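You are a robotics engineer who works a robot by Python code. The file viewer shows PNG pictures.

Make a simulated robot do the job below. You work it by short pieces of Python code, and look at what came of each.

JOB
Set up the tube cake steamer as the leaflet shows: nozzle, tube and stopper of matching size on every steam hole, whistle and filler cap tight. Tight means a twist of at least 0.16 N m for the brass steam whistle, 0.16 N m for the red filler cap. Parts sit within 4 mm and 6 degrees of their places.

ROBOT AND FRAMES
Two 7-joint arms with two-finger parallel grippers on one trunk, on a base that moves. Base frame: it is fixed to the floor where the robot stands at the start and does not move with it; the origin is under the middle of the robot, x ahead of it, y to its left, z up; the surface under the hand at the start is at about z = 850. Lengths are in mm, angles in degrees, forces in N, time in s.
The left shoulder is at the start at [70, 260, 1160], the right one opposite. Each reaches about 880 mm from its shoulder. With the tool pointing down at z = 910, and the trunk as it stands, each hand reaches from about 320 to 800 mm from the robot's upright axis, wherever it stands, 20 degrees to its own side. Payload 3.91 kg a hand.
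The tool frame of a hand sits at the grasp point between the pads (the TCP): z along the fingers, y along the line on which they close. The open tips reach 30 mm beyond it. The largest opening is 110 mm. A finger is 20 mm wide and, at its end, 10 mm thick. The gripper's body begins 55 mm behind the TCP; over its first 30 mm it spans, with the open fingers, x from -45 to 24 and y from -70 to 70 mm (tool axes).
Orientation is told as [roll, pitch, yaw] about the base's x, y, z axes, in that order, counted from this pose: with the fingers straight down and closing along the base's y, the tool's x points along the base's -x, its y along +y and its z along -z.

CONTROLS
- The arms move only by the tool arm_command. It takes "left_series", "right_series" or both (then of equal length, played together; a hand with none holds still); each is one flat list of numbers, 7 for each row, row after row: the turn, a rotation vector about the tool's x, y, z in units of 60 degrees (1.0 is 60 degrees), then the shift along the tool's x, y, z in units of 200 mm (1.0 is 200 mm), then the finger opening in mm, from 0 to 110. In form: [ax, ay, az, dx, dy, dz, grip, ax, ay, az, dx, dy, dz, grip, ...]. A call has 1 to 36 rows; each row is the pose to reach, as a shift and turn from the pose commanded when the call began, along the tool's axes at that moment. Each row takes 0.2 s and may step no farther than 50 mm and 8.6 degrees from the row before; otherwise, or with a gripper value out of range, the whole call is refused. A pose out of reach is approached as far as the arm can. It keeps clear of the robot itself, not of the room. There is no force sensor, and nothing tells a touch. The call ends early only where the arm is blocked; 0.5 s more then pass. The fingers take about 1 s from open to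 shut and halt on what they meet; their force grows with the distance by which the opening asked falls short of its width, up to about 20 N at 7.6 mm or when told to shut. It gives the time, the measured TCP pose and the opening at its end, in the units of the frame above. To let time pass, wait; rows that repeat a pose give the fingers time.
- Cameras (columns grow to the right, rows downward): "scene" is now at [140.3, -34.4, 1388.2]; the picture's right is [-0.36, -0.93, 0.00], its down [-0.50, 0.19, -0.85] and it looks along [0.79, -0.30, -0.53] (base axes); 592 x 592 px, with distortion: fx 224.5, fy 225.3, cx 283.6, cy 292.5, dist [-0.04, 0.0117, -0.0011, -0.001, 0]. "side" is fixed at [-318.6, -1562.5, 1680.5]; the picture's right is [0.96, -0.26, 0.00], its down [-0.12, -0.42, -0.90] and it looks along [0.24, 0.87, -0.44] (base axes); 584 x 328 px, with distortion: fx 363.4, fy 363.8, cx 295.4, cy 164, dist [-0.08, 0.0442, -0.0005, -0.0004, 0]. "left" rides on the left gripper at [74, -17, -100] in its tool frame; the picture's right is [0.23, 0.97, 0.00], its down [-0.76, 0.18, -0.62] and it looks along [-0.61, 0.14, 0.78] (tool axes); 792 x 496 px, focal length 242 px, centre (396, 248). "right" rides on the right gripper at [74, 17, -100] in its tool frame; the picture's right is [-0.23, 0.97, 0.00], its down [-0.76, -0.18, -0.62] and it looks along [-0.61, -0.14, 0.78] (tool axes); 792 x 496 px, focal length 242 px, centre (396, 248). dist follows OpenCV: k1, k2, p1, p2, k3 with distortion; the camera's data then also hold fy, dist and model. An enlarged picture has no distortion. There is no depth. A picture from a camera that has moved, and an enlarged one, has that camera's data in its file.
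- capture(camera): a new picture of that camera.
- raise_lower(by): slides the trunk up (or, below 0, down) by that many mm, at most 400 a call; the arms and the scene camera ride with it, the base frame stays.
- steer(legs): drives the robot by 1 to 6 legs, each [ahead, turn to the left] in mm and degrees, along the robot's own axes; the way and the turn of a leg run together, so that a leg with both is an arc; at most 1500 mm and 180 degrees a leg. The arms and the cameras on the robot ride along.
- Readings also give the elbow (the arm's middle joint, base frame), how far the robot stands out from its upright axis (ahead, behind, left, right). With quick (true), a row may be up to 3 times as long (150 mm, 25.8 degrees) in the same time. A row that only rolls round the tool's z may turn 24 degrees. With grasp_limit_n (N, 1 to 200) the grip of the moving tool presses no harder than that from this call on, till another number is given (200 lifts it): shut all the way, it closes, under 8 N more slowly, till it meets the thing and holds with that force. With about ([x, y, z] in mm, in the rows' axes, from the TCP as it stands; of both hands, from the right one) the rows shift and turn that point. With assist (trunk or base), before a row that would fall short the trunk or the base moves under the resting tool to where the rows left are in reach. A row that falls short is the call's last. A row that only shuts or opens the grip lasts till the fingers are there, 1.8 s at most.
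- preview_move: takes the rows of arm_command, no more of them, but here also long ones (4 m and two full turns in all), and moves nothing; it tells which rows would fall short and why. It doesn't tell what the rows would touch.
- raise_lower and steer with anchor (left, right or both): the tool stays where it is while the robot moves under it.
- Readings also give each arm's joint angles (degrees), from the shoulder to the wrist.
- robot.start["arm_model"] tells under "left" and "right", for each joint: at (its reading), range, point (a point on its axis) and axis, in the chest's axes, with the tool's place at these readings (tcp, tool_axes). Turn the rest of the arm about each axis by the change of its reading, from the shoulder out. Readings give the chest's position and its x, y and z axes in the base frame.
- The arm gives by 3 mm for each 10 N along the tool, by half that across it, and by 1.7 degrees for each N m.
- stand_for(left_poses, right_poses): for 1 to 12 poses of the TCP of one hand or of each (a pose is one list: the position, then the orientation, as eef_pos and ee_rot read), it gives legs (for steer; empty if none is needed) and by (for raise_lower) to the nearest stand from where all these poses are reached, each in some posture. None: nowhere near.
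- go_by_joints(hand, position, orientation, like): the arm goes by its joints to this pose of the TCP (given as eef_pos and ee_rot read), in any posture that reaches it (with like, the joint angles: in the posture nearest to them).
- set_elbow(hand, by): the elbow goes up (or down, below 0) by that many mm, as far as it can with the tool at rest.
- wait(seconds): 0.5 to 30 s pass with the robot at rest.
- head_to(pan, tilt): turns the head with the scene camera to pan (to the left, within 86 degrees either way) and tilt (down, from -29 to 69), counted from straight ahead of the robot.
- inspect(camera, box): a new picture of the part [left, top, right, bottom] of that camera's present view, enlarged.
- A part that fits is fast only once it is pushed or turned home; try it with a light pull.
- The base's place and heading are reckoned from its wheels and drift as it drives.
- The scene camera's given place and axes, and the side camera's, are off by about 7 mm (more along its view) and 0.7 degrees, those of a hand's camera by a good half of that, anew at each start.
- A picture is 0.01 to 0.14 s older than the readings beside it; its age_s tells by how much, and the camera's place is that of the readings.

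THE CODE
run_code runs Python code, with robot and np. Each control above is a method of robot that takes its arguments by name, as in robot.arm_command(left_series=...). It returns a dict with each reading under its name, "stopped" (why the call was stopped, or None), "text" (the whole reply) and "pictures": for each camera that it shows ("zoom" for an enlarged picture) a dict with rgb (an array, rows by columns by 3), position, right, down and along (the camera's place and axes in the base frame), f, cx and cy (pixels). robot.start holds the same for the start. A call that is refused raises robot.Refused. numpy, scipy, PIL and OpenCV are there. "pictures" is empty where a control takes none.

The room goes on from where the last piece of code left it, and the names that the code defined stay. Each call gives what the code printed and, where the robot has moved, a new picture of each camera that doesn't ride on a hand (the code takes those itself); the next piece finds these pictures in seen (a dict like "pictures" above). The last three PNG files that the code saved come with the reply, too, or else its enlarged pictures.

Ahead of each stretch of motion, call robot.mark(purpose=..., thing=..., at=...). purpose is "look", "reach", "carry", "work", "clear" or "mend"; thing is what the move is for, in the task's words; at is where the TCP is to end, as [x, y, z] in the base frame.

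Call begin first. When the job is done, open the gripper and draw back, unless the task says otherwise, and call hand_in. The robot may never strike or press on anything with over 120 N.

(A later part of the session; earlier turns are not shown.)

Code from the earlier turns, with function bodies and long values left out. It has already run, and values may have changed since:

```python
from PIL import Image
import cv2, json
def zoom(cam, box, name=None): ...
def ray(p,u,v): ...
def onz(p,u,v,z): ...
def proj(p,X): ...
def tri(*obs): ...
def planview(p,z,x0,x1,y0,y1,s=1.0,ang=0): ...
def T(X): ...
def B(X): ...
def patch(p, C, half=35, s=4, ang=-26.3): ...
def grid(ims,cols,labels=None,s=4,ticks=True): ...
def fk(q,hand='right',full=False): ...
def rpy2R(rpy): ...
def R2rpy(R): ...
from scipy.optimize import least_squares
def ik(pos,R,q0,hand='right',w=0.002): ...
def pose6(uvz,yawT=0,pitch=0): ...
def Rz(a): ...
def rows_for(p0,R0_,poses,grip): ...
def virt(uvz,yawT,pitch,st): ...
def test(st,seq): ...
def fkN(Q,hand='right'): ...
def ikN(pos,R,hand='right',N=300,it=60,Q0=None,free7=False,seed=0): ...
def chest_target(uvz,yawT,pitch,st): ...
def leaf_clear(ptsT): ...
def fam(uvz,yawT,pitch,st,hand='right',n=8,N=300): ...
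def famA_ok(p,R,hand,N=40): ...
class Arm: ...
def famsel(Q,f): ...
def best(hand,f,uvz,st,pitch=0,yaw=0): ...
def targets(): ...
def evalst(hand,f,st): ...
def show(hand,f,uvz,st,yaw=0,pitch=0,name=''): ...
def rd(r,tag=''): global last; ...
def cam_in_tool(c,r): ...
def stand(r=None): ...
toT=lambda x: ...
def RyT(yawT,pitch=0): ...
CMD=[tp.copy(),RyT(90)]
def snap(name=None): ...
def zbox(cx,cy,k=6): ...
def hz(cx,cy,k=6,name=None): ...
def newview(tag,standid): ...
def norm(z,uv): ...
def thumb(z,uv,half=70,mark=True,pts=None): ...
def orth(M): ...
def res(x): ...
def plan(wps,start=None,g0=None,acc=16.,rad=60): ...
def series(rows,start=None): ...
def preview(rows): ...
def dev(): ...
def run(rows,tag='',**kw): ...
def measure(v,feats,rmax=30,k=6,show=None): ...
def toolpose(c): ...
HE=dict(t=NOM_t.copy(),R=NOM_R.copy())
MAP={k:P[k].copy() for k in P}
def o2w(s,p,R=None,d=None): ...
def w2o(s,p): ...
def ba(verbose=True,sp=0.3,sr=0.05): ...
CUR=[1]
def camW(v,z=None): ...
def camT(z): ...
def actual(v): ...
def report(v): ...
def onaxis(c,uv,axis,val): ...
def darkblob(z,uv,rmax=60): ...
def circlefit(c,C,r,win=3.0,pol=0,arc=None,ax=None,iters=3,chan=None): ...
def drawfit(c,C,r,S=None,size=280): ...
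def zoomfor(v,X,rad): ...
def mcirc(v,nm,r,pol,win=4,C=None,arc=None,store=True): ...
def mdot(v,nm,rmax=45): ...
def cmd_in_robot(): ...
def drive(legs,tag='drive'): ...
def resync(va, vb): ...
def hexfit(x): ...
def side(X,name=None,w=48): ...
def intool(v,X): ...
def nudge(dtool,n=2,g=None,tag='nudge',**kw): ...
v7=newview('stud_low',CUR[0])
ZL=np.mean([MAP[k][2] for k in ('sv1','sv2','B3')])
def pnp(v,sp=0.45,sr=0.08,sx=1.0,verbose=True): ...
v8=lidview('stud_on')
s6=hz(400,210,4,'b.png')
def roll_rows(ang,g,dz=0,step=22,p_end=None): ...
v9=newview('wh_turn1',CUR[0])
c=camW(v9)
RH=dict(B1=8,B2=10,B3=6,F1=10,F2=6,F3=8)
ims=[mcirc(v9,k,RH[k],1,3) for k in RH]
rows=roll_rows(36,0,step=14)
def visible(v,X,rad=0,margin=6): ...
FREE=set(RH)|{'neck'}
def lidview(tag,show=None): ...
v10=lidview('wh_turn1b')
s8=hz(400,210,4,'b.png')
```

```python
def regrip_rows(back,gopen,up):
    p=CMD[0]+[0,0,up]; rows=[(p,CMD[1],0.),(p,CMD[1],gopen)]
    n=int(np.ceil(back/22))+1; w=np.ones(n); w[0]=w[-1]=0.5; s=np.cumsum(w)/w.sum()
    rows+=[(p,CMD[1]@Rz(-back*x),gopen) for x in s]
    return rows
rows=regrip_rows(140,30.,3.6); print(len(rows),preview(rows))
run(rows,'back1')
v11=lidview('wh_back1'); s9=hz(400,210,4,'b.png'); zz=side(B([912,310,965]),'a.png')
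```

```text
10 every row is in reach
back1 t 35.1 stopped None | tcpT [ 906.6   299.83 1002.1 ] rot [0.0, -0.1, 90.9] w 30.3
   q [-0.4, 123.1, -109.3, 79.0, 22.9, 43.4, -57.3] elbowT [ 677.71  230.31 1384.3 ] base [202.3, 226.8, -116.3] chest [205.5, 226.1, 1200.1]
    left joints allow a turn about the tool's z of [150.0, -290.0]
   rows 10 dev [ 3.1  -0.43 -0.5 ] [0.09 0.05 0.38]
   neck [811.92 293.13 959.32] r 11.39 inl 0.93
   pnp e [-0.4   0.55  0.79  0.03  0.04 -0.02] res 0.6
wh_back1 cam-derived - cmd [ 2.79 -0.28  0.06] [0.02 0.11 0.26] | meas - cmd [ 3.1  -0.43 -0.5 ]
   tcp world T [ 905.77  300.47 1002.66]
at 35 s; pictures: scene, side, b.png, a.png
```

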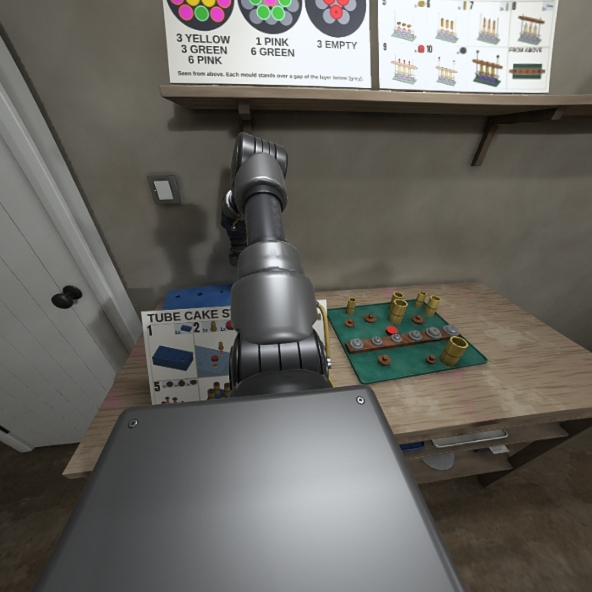

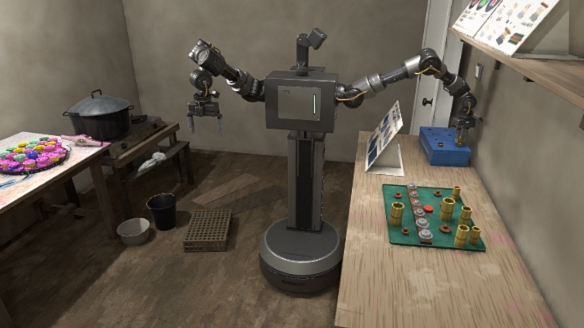

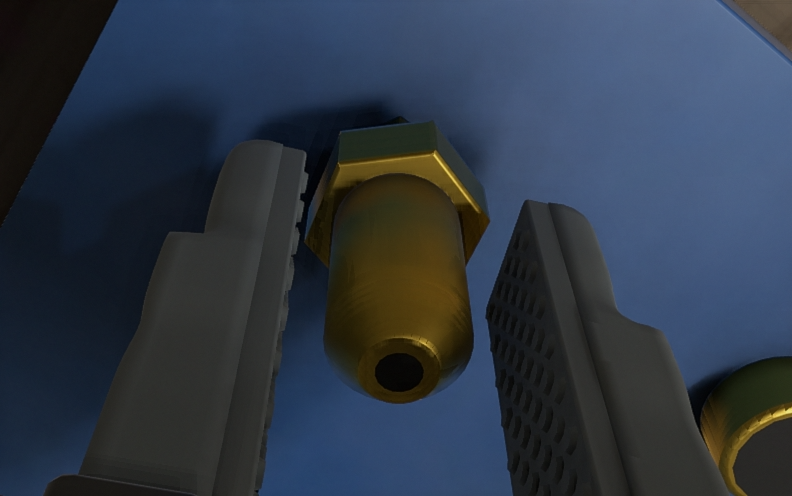

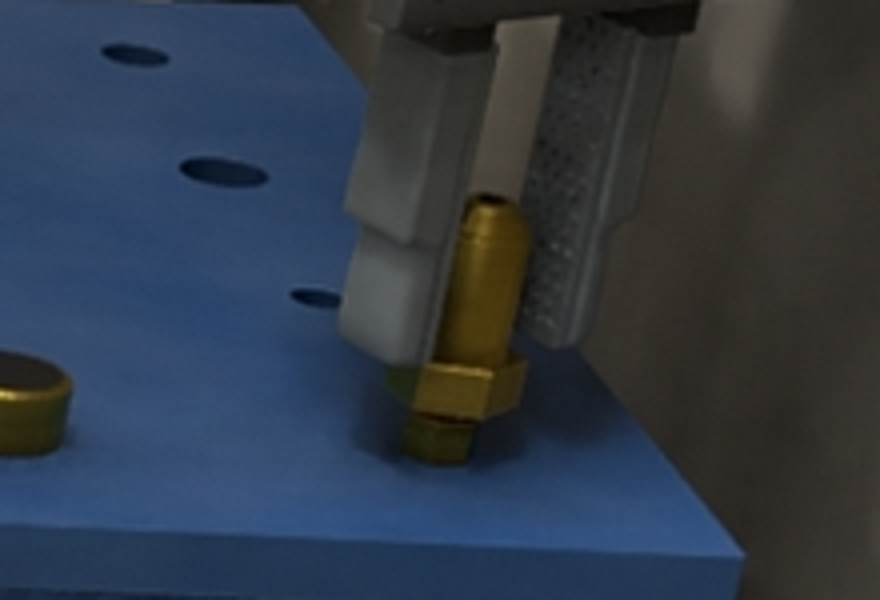

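```python
def whis(z,uv):
    b=darkblob(z,np.array(uv,float),30); return onaxis(camT(z),b[1],2,-2.8), b[1]
print(whis(s9,(399,372)),whis(s8,(403,367)),whis(s6,(403,367)))
p=CMD[0]+CMD[1]@[-0.4,-0.3,-1.0]
rows=[(p,CMD[1],22.),(p,CMD[1],0.)]
sv=[CMD[0].copy(),CMD[1].copy()]; CMD[0]=p; rows+=roll_rows(140,0,dz=2.2); CMD[0]=sv[0]
print(len(rows),preview(rows))
run(rows,'turn2')
v12=lidview('wh_turn2'); s10=hz(400,210,4,'b.png'); zz=side(B([912,310,965]),'a.png'); print(whis(s10,(403,367)))
```

```text
(array([-1.03, -0.3 , -2.8 ]), array([399.4 , 372.41])) (array([-0.21, -0.06, -2.8 ]), array([402.87, 367.47])) (array([-0.18, -0.06, -2.8 ]), array([402.96, 367.29]))
10 every row is in reach
turn2 t 37.8 stopped None | tcpT [ 905.67  300.59 1002.1 ] rot [0.0, 0.0, -49.4] w 18.1
   q [-26.0, 114.7, -118.3, 71.3, 64.7, 31.3, -173.4] elbowT [ 696.37  176.07 1328.  ] base [202.3, 226.8, -116.3] chest [205.4, 226.6, 1200.1]
    left joints allow a turn about the tool's z of [10.0, -360.0]
   rows 10 dev [ 2.08 -0.16  0.7 ] [0.   0.   0.08]
   B2 [891.08 474.79 944.39] r 10.10 inl 0.96
   B3 [897.73 394.05 944.44] r 6.11 inl 1.00
   pnp e [-0.11  0.23 -0.23 -0.03  0.02  0.02] res 0.3
wh_turn2 cam-derived - cmd [1.15 0.4  1.24] [ 0.11 -0.15  0.11] | meas - cmd [ 2.08 -0.16  0.7 ]
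   tcp world T [ 904.22  301.64 1002.64]
(array([-0.34, -0.02, -2.8 ]), array([402.97, 368.42]))
at 38 s; pictures: scene, side, b.png, a.png
```

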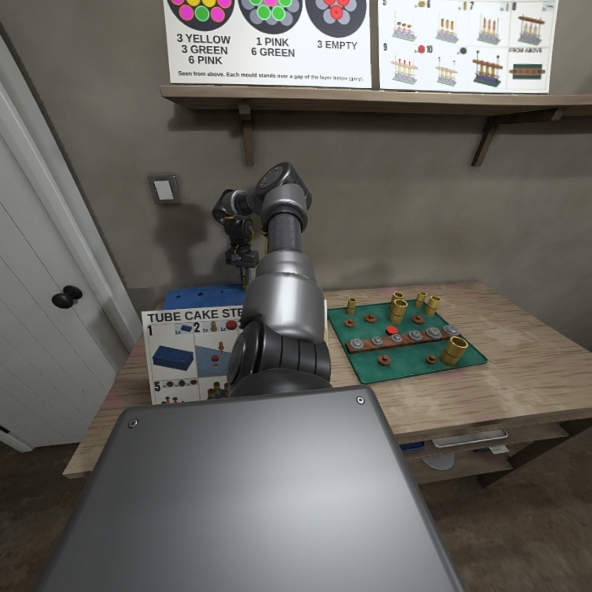

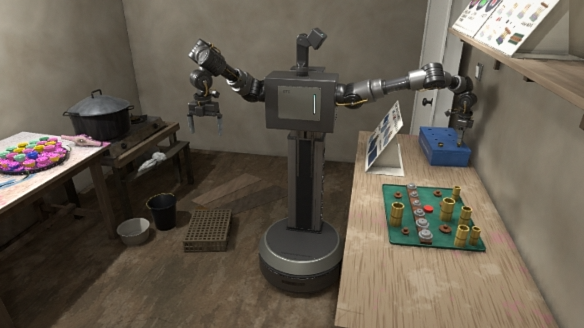

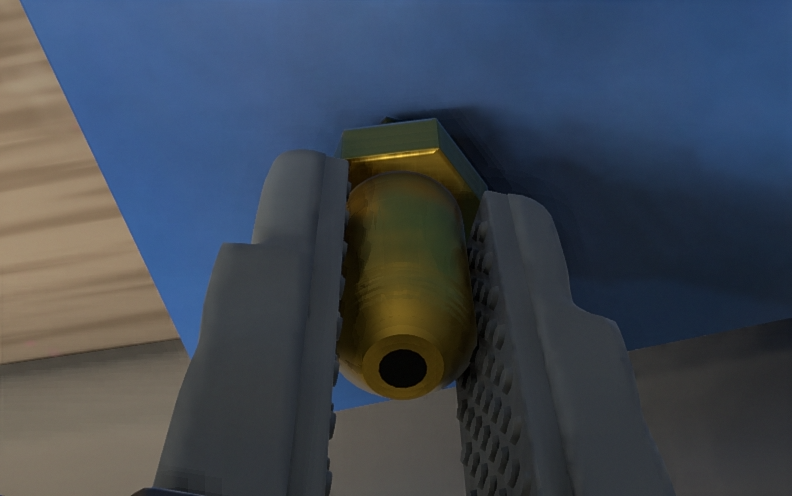

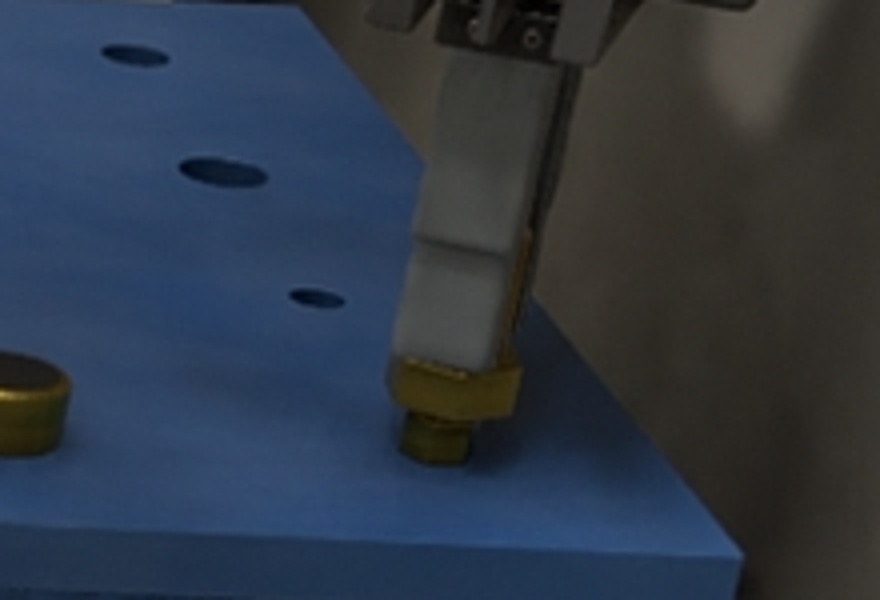

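```python
def stroke(back,fwd,gopen,gnear,up,dz,shift=(0,0,0)):
    p0,R0_=CMD[0].copy(),CMD[1].copy(); p=p0+[0,0,up]; rows=[(p,R0_,gopen)]
    def prof(a):
        n=int(np.ceil(abs(a)/22))+1; w=np.ones(n); w[0]=w[-1]=0.5; return np.cumsum(w)/w.sum()
    Rb=R0_@Rz(-back); pb=p+Rb@np.array(shift,float)
    rows+=[(p+(pb-p)*x,R0_@Rz(-back*x),gopen+(gnear-gopen)*x**3) for x in prof(back)]
    rows.append((pb,Rb,0.)); pe=p-[0,0,dz]
    rows+=[(pb+(pe-pb)*x,Rb@Rz(fwd*x),0.) for x in prof(fwd)]
    return rows
rows=stroke(140,140,28.,25.,1.8,2.2,(-0.4,-0.1,0)); print(len(rows),preview(rows))
run(rows,'turn3')
v13=lidview('wh_turn3'); s11=hz(400,210,4,'b.png'); zz=side(B([912,310,965]),'a.png'); print(whis(s11,(403,367)))
```

```text
18 every row is in reach
turn3 t 42.3 stopped None | tcpT [ 904.59  300.95 1002.1 ] rot [0.1, 0.1, -49.4] w 18.1
   q [-25.8, 114.6, -118.8, 70.6, 65.3, 31.7, -172.7] elbowT [ 700.95  178.33 1325.  ] base [202.3, 226.8, -116.3] chest [203.1, 227.3, 1198.9]
    left joints allow a turn about the tool's z of [10.0, -360.0]
   rows 18 dev [1.01 0.2  1.1 ] [0.13 0.05 0.08]
   B2 [890.85 472.59 944.39] r 9.99 inl 0.98
   B3 [897.25 392.69 944.44] r 6.06 inl 1.00
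   pnp e [ 0.12  0.74  0.95  0.06 -0.02  0.09] res 0.9
wh_turn3 cam-derived - cmd [1.35 0.29 2.63] [0.19 0.   0.09] | meas - cmd [1.01 0.2  1.1 ]
   tcp world T [ 904.42  301.53 1003.63]
(array([ 1.14, -0.3 , -2.8 ]), array([403.56, 358.33]))
at 42 s; pictures: scene, side, b.png, a.png
```

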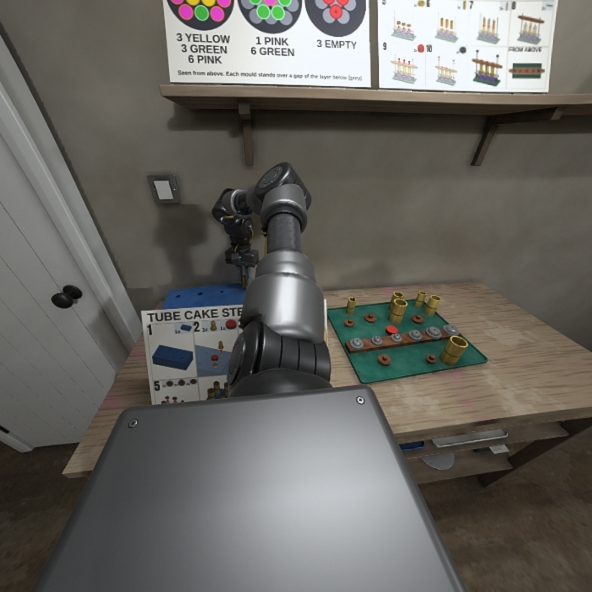

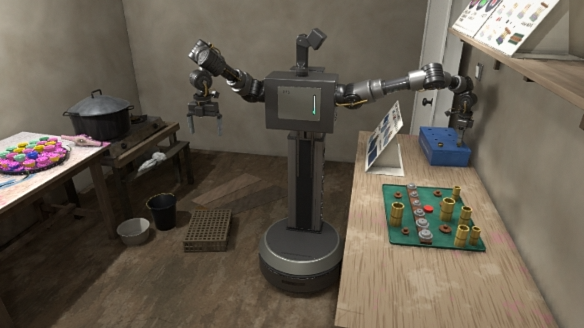

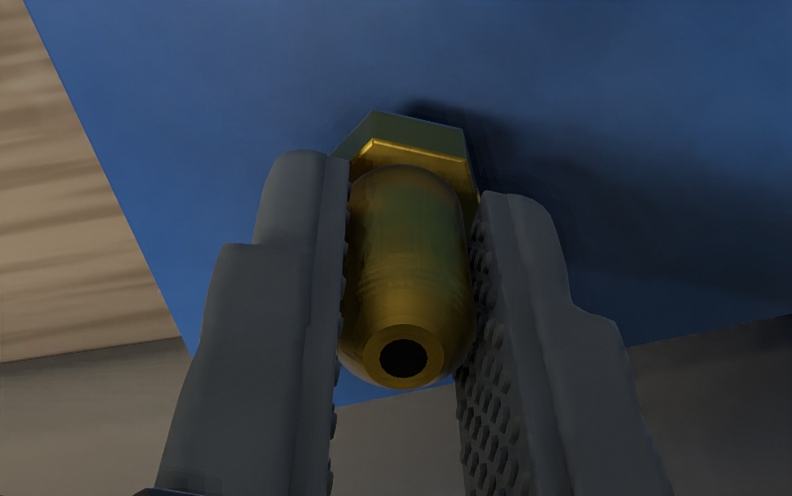

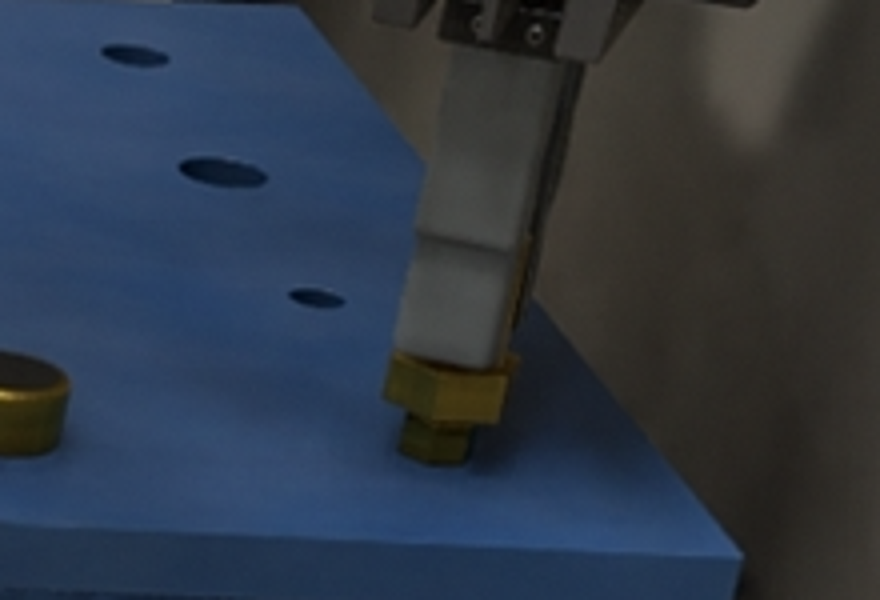

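```python
def hexpose(z,bot,top,topuv,a0=0):
    ct=camT(z); bb=darkblob(z,np.array(topuv,float),30)[1]
    def f(x):
        cx,cy,zb,a=x; out=[]
        for zz_,pts in ((zb,bot),(zb-12,top)):
            for uv in pts:
                X=onaxis(ct,uv,2,zz_)[:2]-[cx,cy]; an=np.degrees(np.arctan2(X[1],X[0])); an=a+60*np.round((an-a)/60)
                out+=list(X-13.75*np.array([np.cos(np.radians(an)),np.sin(np.radians(an))]))
        return out+list(3*(onaxis(ct,bb,2,zb-46.2)[:2]-[cx,cy]))
    X=onaxis(ct,bot[0],2,44)
    s=least_squares(f,[0,0,44,np.degrees(np.arctan2(X[1],X[0]))]); return s.x,np.abs(s.fun).max().round(2)
for v,a in ((v8,hexpose(s6,[(405,111),(480,158)],[(405,141),(484,192)],(403,367))),(v10,hexpose(s8,[(404,112),(480,158)],[(404,141),(484,192)],(403,367))),
  (v11,hexpose(s9,[(433,121),(339,131)],[(436,152),(338,164),(489,220)],(399,372))),(v12,hexpose(s10,[(436,118),(342,130)],[(438,149),(486,191)][:1],(403,368))),(v13,hexpose(s11,[(375,110),(463,128)],[(373,139),(466,159)],(403,358)))):
    print(v['tag'],a,'bottom z',round(actual(v)[0][2]-a[0][2],2))
rows=stroke(140,140,28.,25.,1.0,2.2,(-0.3,-0.1,0)); print(len(rows),preview(rows))
run(rows,'turn4')
v14=lidview('wh_turn4'); s12=hz(400,210,4,'b.png'); zz=side(B([912,310,965]),'a.png')
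```

```text
stud_on (array([  0.43,  -0.23,  42.54, -10.2 ]), np.float64(0.24)) bottom z 961.31
wh_turn1b (array([  0.29,  -0.2 ,  42.7 , -10.6 ]), np.float64(0.3)) bottom z 960.85
wh_back1 (array([ 0.5 , -0.69, 41.3 ,  8.95]), np.float64(0.34)) bottom z 961.36
wh_turn2 (array([ 0.45, -0.22, 42.28,  8.84]), np.float64(0.27)) bottom z 960.36
wh_turn3 (array([  0.87,  -0.21,  43.8 , -30.17]), np.float64(0.26)) bottom z 959.83
18 every row is in reach
turn4 t 47.2 stopped None | tcpT [ 905.4   300.68 1001.4 ] rot [0.1, 0.0, -49.4] w 18.1
   q [-26.3, 114.5, -118.6, 70.8, 65.5, 31.1, -172.7] elbowT [ 697.69  179.95 1323.8 ] base [202.3, 226.8, -116.3] chest [203.3, 227.4, 1199.0]
    left joints allow a turn about the tool's z of [10.0, -360.0]
   rows 18 dev [ 1.81 -0.07  1.6 ] [ 0.09 -0.04  0.08]
   B2 [890.94 473.34 944.39] r 10.02 inl 0.97
   B3 [897.41 393.23 944.44] r 6.08 inl 1.00
   pnp e [-0.01  0.47  0.59  0.05 -0.01  0.08] res 0.7
wh_turn4 cam-derived - cmd [0.93 0.5  2.83] [ 0.05 -0.03  0.21] | meas - cmd [ 1.81 -0.07  1.6 ]
   tcp world T [ 904.    301.74 1002.63]
at 47 s; pictures: scene, side, b.png, a.png
```

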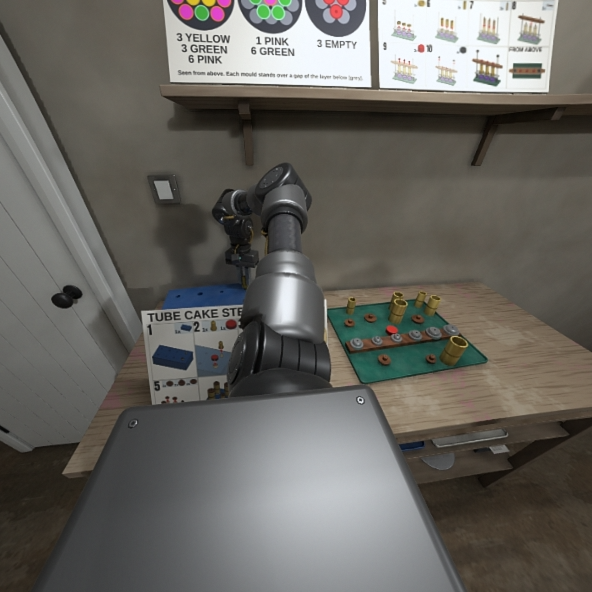

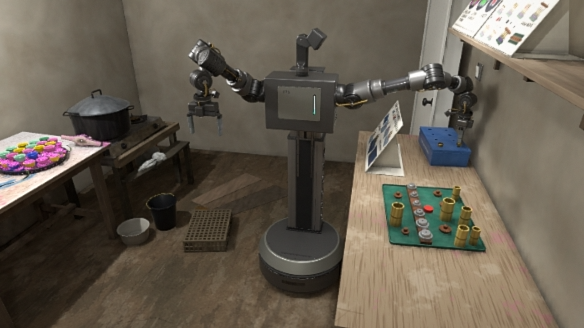

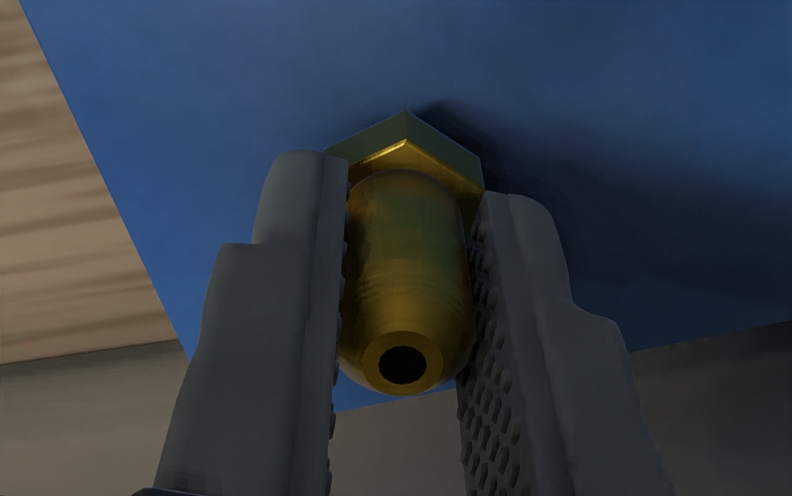

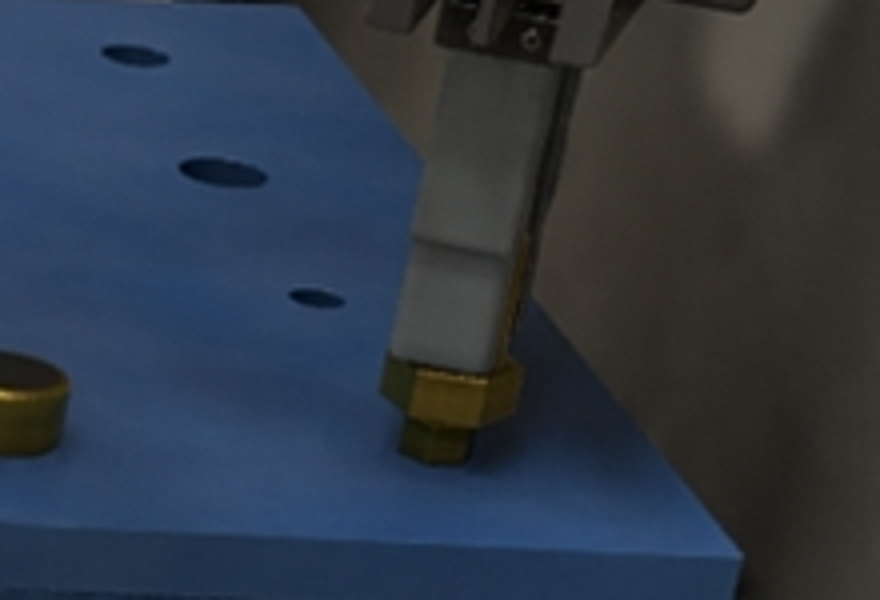

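```python
a=hexpose(s12,[(405,110),(480,157)],[(405,140),(484,191)],(402,364)); print(a,actual(v14)[0][2]-a[0][2])
rows=stroke(140,140,28.,25.,1.5,2.1,(-0.3,-0.1,0))
run(rows,'turn5')
v15=lidview('wh_turn5'); s13=hz(400,210,4,'b.png'); zz=side(B([912,310,965]),'a.png')
```

```text
(array([ 0.36, -0.24, 43.13, -9.96]), np.float64(0.22)) 959.4979508288224
turn5 t 51.9 stopped None | tcpT [905.58 301.66 999.7 ] rot [0.1, -0.1, -49.5] w 18.0
   q [-26.5, 114.2, -118.7, 70.4, 66.0, 31.0, -172.4] elbowT [ 701.84  177.65 1324.3 ] base [202.3, 226.8, -116.3] chest [203.3, 227.4, 1198.8]
    left joints allow a turn about the tool's z of [10.0, -360.0]
   rows 18 dev [2.   0.91 0.5 ] [ 0.05 -0.13 -0.02]
   B2 [891.16 474.61 944.39] r 10.06 inl 0.97
   B3 [897.63 394.13 944.44] r 6.11 inl 1.00
   pnp e [-0.23 -0.01  0.1  -0.    0.01  0.08] res 0.6
wh_turn5 cam-derived - cmd [1.27 0.34 2.25] [ 0.   -0.03  0.02] | meas - cmd [2.   0.91 0.5 ]
   tcp world T [ 904.34  301.57 1001.45]
at 52 s; pictures: scene, side, b.png, a.png
```

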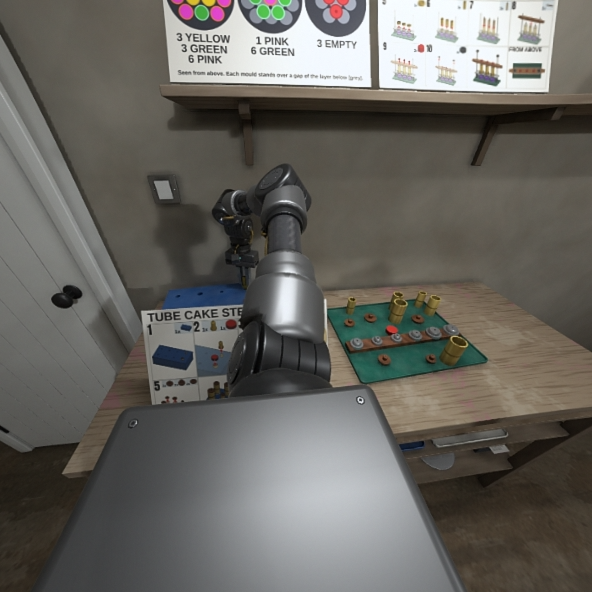

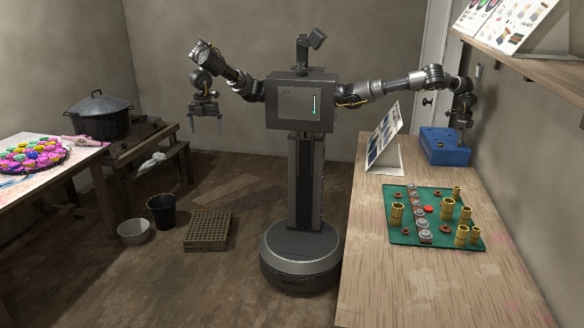

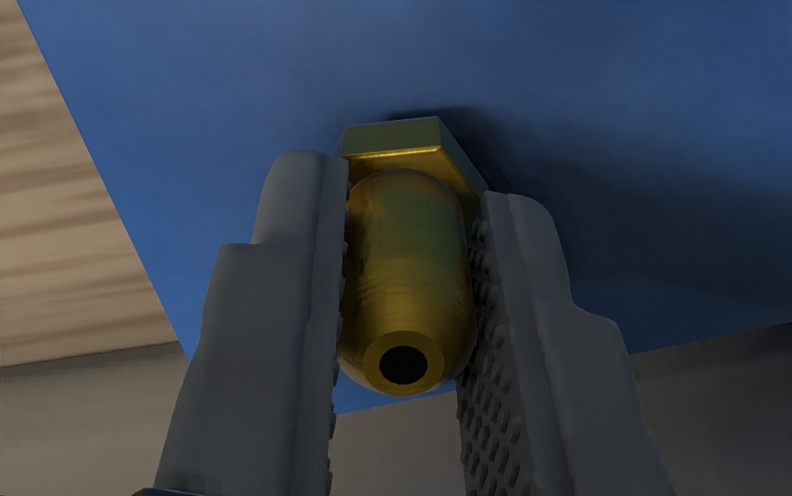

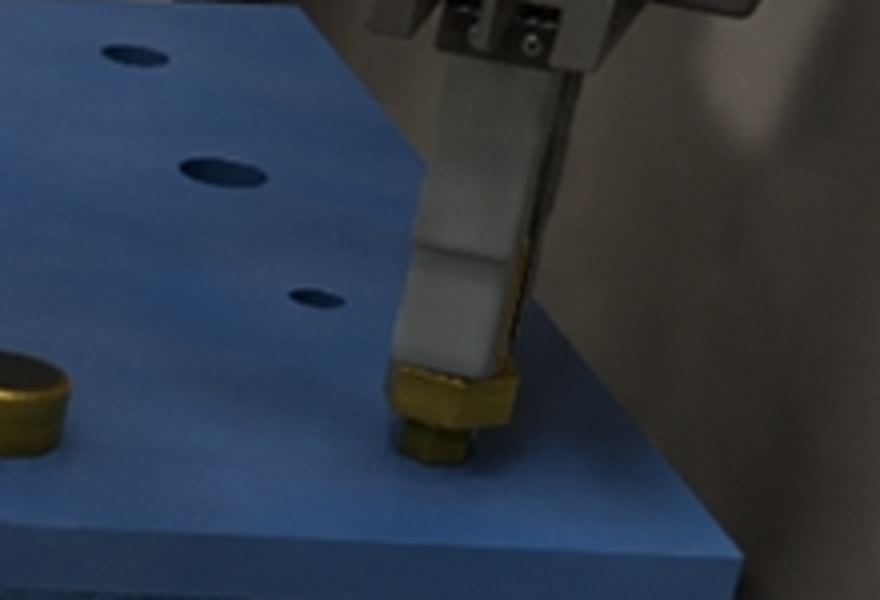

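```python
a=hexpose(s13,[(438,116),(345,127)],[(441,147)],(403,364)); print(a,actual(v15)[0][2]-a[0][2])
rows=stroke(140,140,28.,25.,1.5,2.1,(-0.3,-0.1,0))
run(rows,'turn6')
v16=lidview('wh_turn6'); s14=hz(400,210,4,'b.png'); zz=side(B([912,310,965]),'a.png')
```

```text
(array([ 0.63, -0.17, 42.75, 10.12]), np.float64(0.23)) 958.6917105400097
turn6 t 56.6 stopped None | tcpT [905.49 301.62 999.2 ] rot [0.0, 0.1, -49.6] w 18.1
   q [-27.5, 114.1, -118.4, 70.5, 66.4, 30.5, -172.3] elbowT [ 696.99  174.81 1322.5 ] base [202.3, 226.8, -116.3] chest [205.4, 227.6, 1199.2]
    left joints allow a turn about the tool's z of [10.0, -360.0]
   rows 18 dev [1.91 0.87 0.6 ] [ 0.04  0.09 -0.12]
   B2 [890.94 474.55 944.39] r 10.07 inl 0.96
   B3 [897.48 394.04 944.44] r 6.10 inl 0.99
   pnp e [-0.08  0.02  0.06 -0.01  0.    0.05] res 0.4
wh_turn6 cam-derived - cmd [1.31 0.32 2.28] [ 0.13 -0.04 -0.17] | meas - cmd [1.91 0.87 0.6 ]
   tcp world T [ 904.38  301.56 1000.88]
at 57 s; pictures: scene, side, b.png, a.png
```

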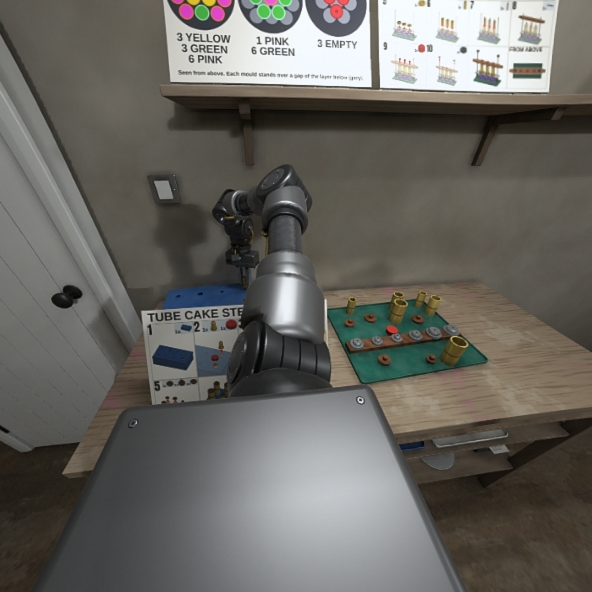

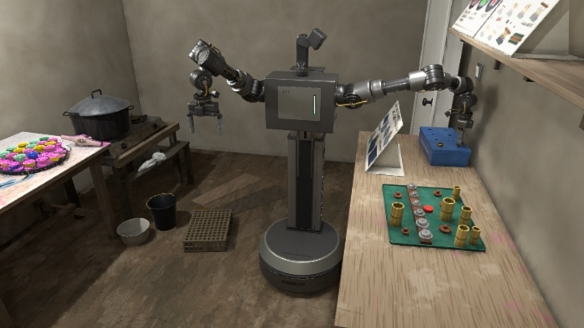

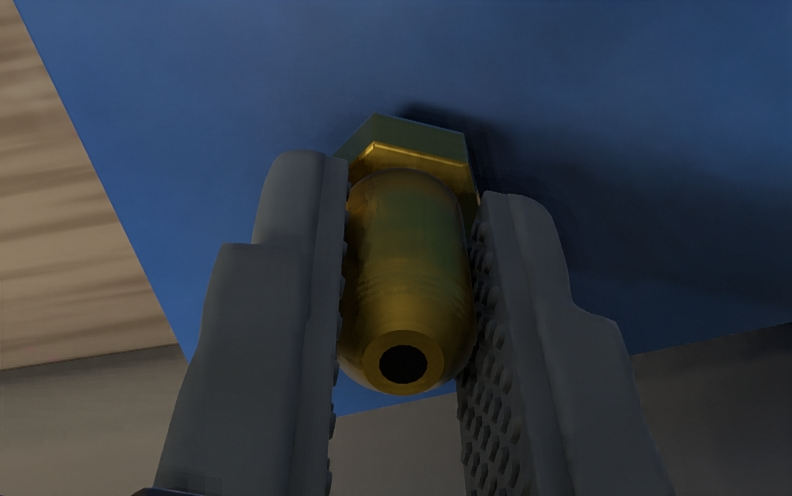

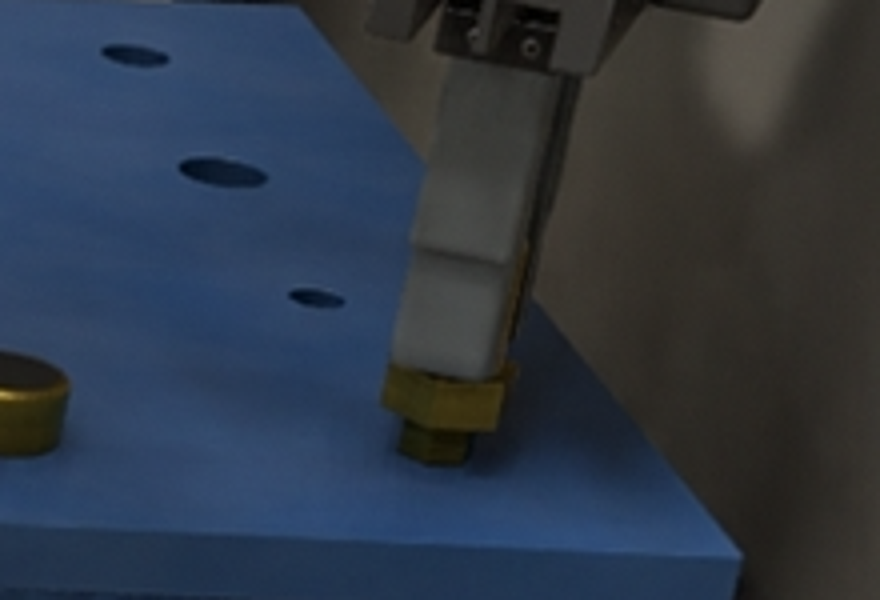

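```python
a=hexpose(s14,[(376,113),(464,132)],[(374,142),(468,163)],(403,363)); print(a,actual(v16)[0][2]-a[0][2])
rows=stroke(140,140,28.,25.,1.5,2.1,(-0.3,-0.1,0))
run(rows,'turn7')
v17=lidview('wh_turn7'); s15=hz(400,210,4,'b.png'); zz=side(B([912,310,965]),'a.png')
```

```text
(array([  0.89,  -0.25,  42.57, -29.36]), np.float64(0.32)) 958.3128428094087
turn7 t 61.1 stopped None | tcpT [904.59 300.51 998.6 ] rot [0.1, 0.0, -49.4] w 18.1
   q [-26.5, 114.2, -118.3, 70.6, 65.4, 31.1, -172.6] elbowT [ 697.72  177.85 1323.7 ] base [202.3, 226.8, -116.3] chest [204.9, 227.3, 1199.1]
    left joints allow a turn about the tool's z of [10.0, -360.0]
   rows 18 dev [ 1.01 -0.25  0.6 ] [ 0.09 -0.04  0.08]
   B2 [889.27 472.88 944.39] r 10.06 inl 0.97
   B3 [895.96 392.36 944.44] r 6.10 inl 0.99
   pnp e [ 1.72  0.77  0.23 -0.01 -0.02 -0.05] res 1.1
wh_turn7 cam-derived - cmd [1.56 0.04 2.19] [0.19 0.05 0.04] | meas - cmd [ 1.01 -0.25  0.6 ]
   tcp world T [ 904.63  301.28 1000.19]
at 61 s; pictures: scene, side, b.png, a.png
```

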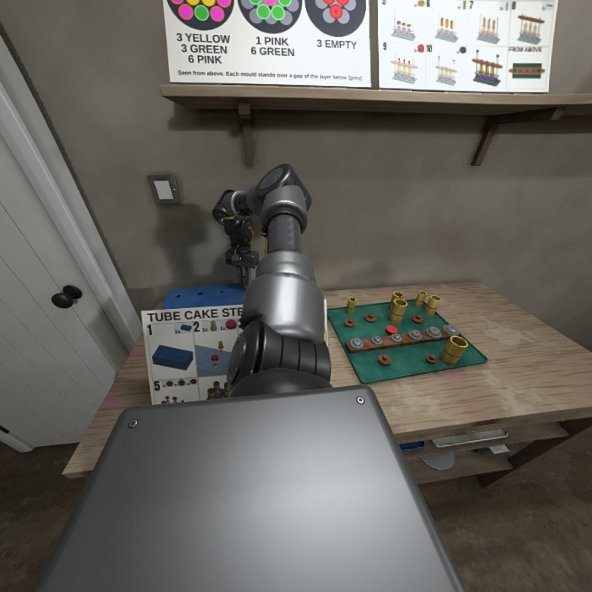

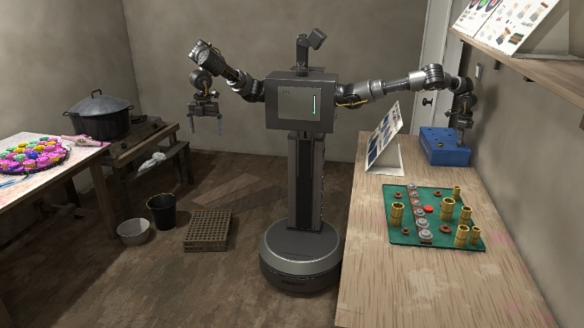

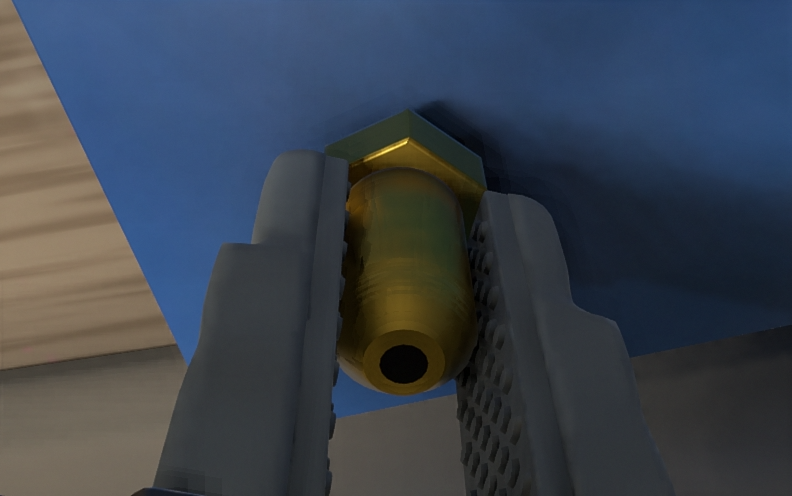

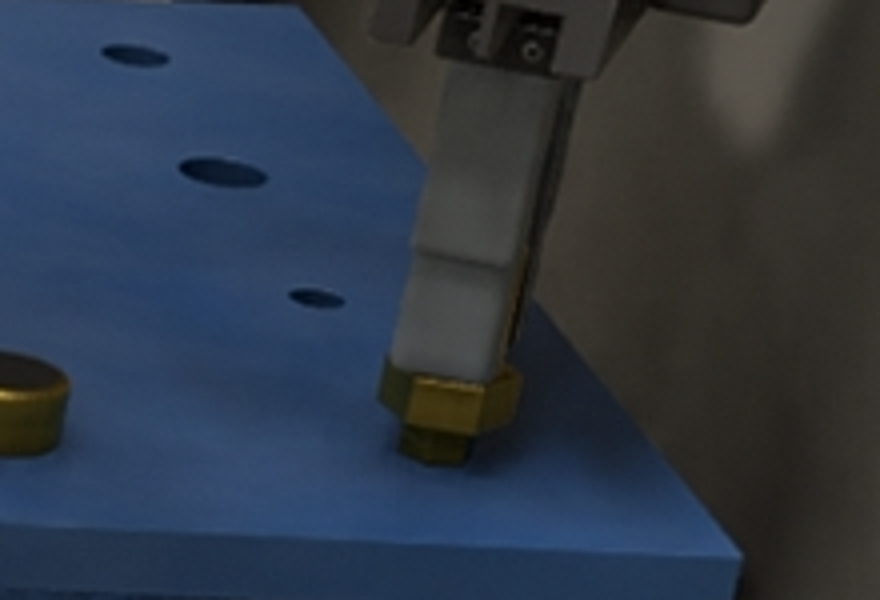

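```python
a=hexpose(s15,[(409,109),(483,158)],[(409,138),(487,191)],(404,363)); print(a,actual(v17)[0][2]-a[0][2])
rows=stroke(140,140,28.,25.,1.5,2.1,(-0.3,-0.1,0))
run(rows,'turn8')
v18=lidview('wh_turn8'); s16=hz(400,210,4,'b.png'); zz=side(B([912,310,965]),'a.png')
```

```text
(array([ 0.85, -0.19, 42.66, -8.29]), np.float64(0.31)) 957.5317211436073
turn8 t 65.8 stopped None | tcpT [904.99 300.37 998.9 ] rot [0.0, 0.0, -49.0] w 18.1
   q [-27.4, 114.0, -118.2, 70.5, 66.0, 30.5, -172.0] elbowT [ 702.    173.72 1323.  ] base [202.3, 226.8, -116.3] chest [204.5, 227.4, 1200.2]
    left joints allow a turn about the tool's z of [10.0, -360.0]
   rows 18 dev [ 1.41 -0.38  1.5 ] [0.   0.   0.48]
   B2 [890.7  473.25 944.39] r 10.08 inl 0.94
   B3 [897.32 392.77 944.44] r 6.11 inl 0.98
   pnp e [ 0.43  0.98  0.21  0.01 -0.01  0.  ] res 0.7
wh_turn8 cam-derived - cmd [ 1.85 -0.12  3.15] [ 0.11 -0.13  0.37] | meas - cmd [ 1.41 -0.38  1.5 ]
   tcp world T [ 904.92  301.12 1000.55]
at 66 s; pictures: scene, side, b.png, a.png
```

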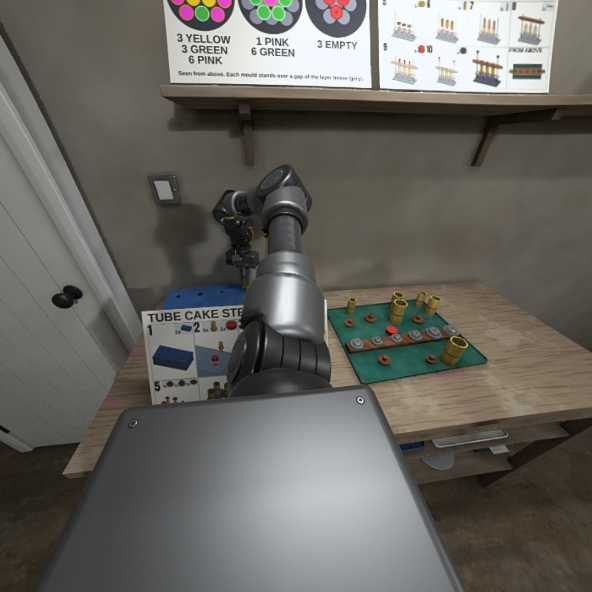

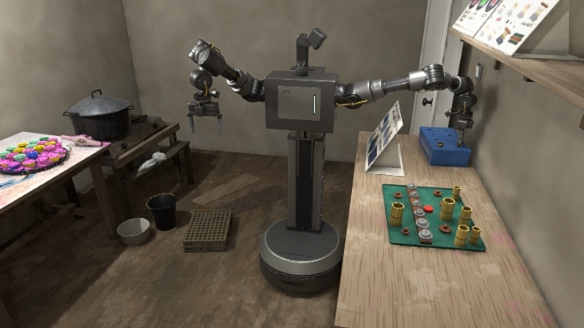

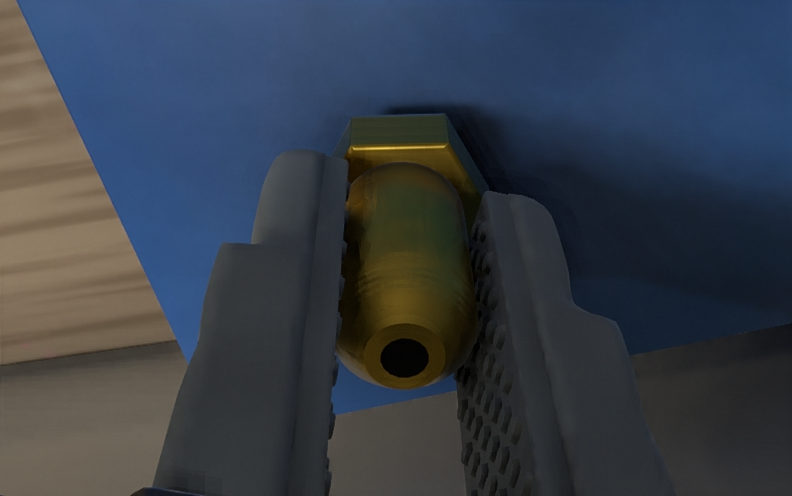

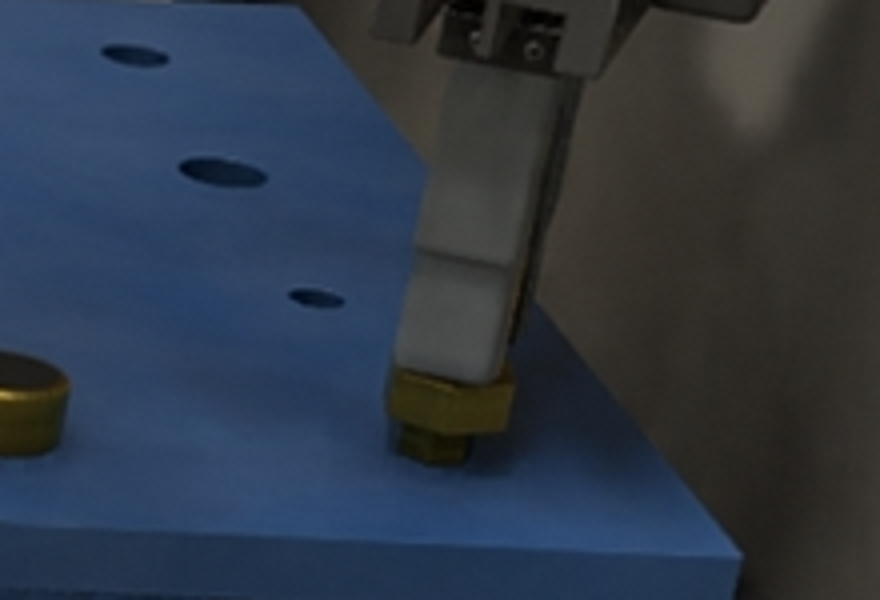

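```python
a=hexpose(s16,[(445,113),(351,118)],[(448,145),(348,148)],(404,357)); print(a,actual(v18)[0][2]-a[0][2])
def relyaw(v,k1='B3',k2='B2'):
    p,R=actual(v); h=p[2]-ZL; ct=dict(position=HE['t'],right=HE['R'][:,0],down=HE['R'][:,1],along=HE['R'][:,2],f=1,cx=0,cy=0)
    a,b=[onaxis(ct,v['obs'][k],2,h) for k in (k1,k2)]; d=b-a
    return np.degrees(np.arctan2(d[1],d[0])), np.linalg.norm(d)
for v in (v10,v12,v13,v14,v15,v16,v17,v18):
    print(v['tag'],np.round(relyaw(v),3),'cmd yaw',R2rpy(v['cmd'][1])[2].round(2),'meas',R2rpy(v['meas'][1])[2].round(2),'cam',R2rpy(toolpose(v['cam'])[1])[2].round(2))
```

```text
(array([ 1.36, -0.23, 43.19, 14.29]), np.float64(0.26)) 957.357299207356
wh_turn1b [62.14 80.31] cmd yaw -49.48 meas -49.3 cam -49.22
wh_turn2 [62.16 80.6 ] cmd yaw -49.48 meas -49.4 cam -49.38
wh_turn3 [62.19 80.35] cmd yaw -49.48 meas -49.4 cam -49.48
wh_turn4 [62.34 80.65] cmd yaw -49.48 meas -49.4 cam -49.34
wh_turn5 [62.17 80.77] cmd yaw -49.48 meas -49.5 cam -49.54
wh_turn6 [61.9  80.49] cmd yaw -49.48 meas -49.6 cam -49.7
wh_turn7 [62.07 80.46] cmd yaw -49.48 meas -49.4 cam -49.39
wh_turn8 [62.45 80.63] cmd yaw -49.48 meas -49.0 cam -49.11
at 66 s; pictures: none, as the robot has not moved
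```

```python
p0,R0_=CMD[0].copy(),CMD[1].copy(); Rb=R0_@Rz(-45.7)
pb=p0+R0_@[0.9,-0.1,0]+[0,0,2.0]
rows=[(p0+[0,0,2.0],R0_,36.),(pb,R0_@Rz(-11),36.),(pb-[0,0,2],R0_@Rz(-33),36.),(pb-[0,0,7],Rb,34.),(pb-[0,0,10.5],Rb,32.)]
rows.append((rows[-1][0],Rb,0.))
print(preview(rows))
run(rows,'hexgrip')
v19=lidview('wh_hex'); s17=hz(400,210,4,'b.png'); zz=side(B([912,310,965]),'a.png'); print(relyaw(v19))
```

```text
every row is in reach
Traceback (most recent call last):
  File "code55", line 7, in <module>
    run(rows,'hexgrip')
    ~~~^^^^^^^^^^^^^^^^
  File "code26", line 56, in run
    r=robot.arm_command(left_series=series(rows),**kw); rd(r,tag)
Refused: row 3 steps farther than a row can; nothing moved
at 66 s; pictures: scene, side
```

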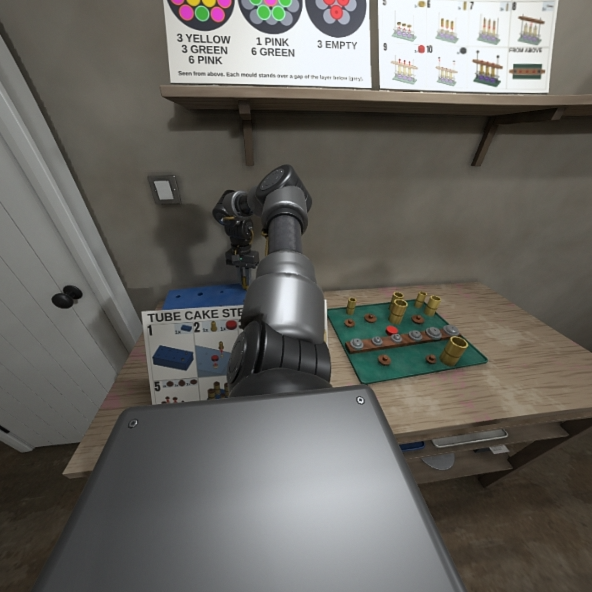

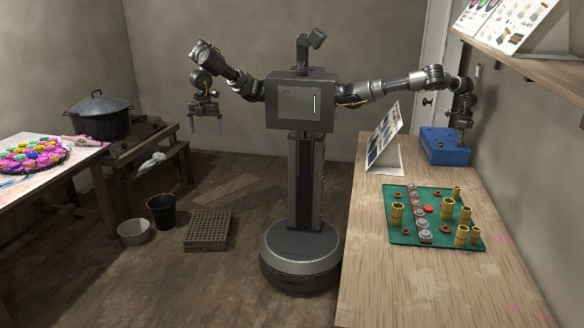

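```python
pa=p0+[0,0,2.0]
rows=[(pa,R0_,36.),(pa+(pb-pa)*0.4,R0_@Rz(-16),36.),(pb,R0_@Rz(-38),36.),(pb-[0,0,5],Rb,34.),(pb-[0,0,10.5],Rb,32.)]
rows.append((rows[-1][0],Rb,0.))
run(rows,'hexgrip')
v19=lidview('wh_hex'); s17=hz(400,210,4,'b.png'); zz=side(B([912,310,965]),'a.png'); print(relyaw(v19))
```

```text
hexgrip t 67.7 stopped None | tcpT [905.13 300.99 989.4 ] rot [0.3, 0.2, -3.5] w 27.2
   q [-19.2, 116.2, -115.3, 74.0, 53.6, 35.3, -133.7] elbowT [ 696.51  187.07 1336.8 ] base [202.3, 226.8, -116.3] chest [204.6, 227.2, 1200.2]
    left joints allow a turn about the tool's z of [50.0, -360.0]
   rows 6 dev [ 2.41 -0.02  0.5 ] [0.2  0.3  0.27]
   B1 [884.04 554.79 944.26] r 7.97 inl 0.83
   B2 [890.78 473.86 944.39] r 10.06 inl 0.90
   B3 [897.51 393.06 944.44] r 6.10 inl 0.96
   F1 [789.05 546.6  944.62] r 10.07 inl 0.80
   F2 [795.64 466.24 944.36] r 6.08 inl 0.92
   F3 [802.33 385.31 944.37] r 8.13 inl 0.95
   neck [809.83 292.39 959.32] r 11.59 inl 0.66
   pnp e [ 0.93  1.36 -0.65 -0.   -0.01  0.02] res 1.3
wh_hex cam-derived - cmd [ 2.36 -0.56  2.02] [0.11 0.19 0.22] | meas - cmd [ 2.41 -0.02  0.5 ]
   tcp world T [904.56 300.95 990.92]
(np.float64(107.91831445804665), np.float64(80.32841651672193))
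at 68 s; pictures: scene, side, b.png, a.png
```

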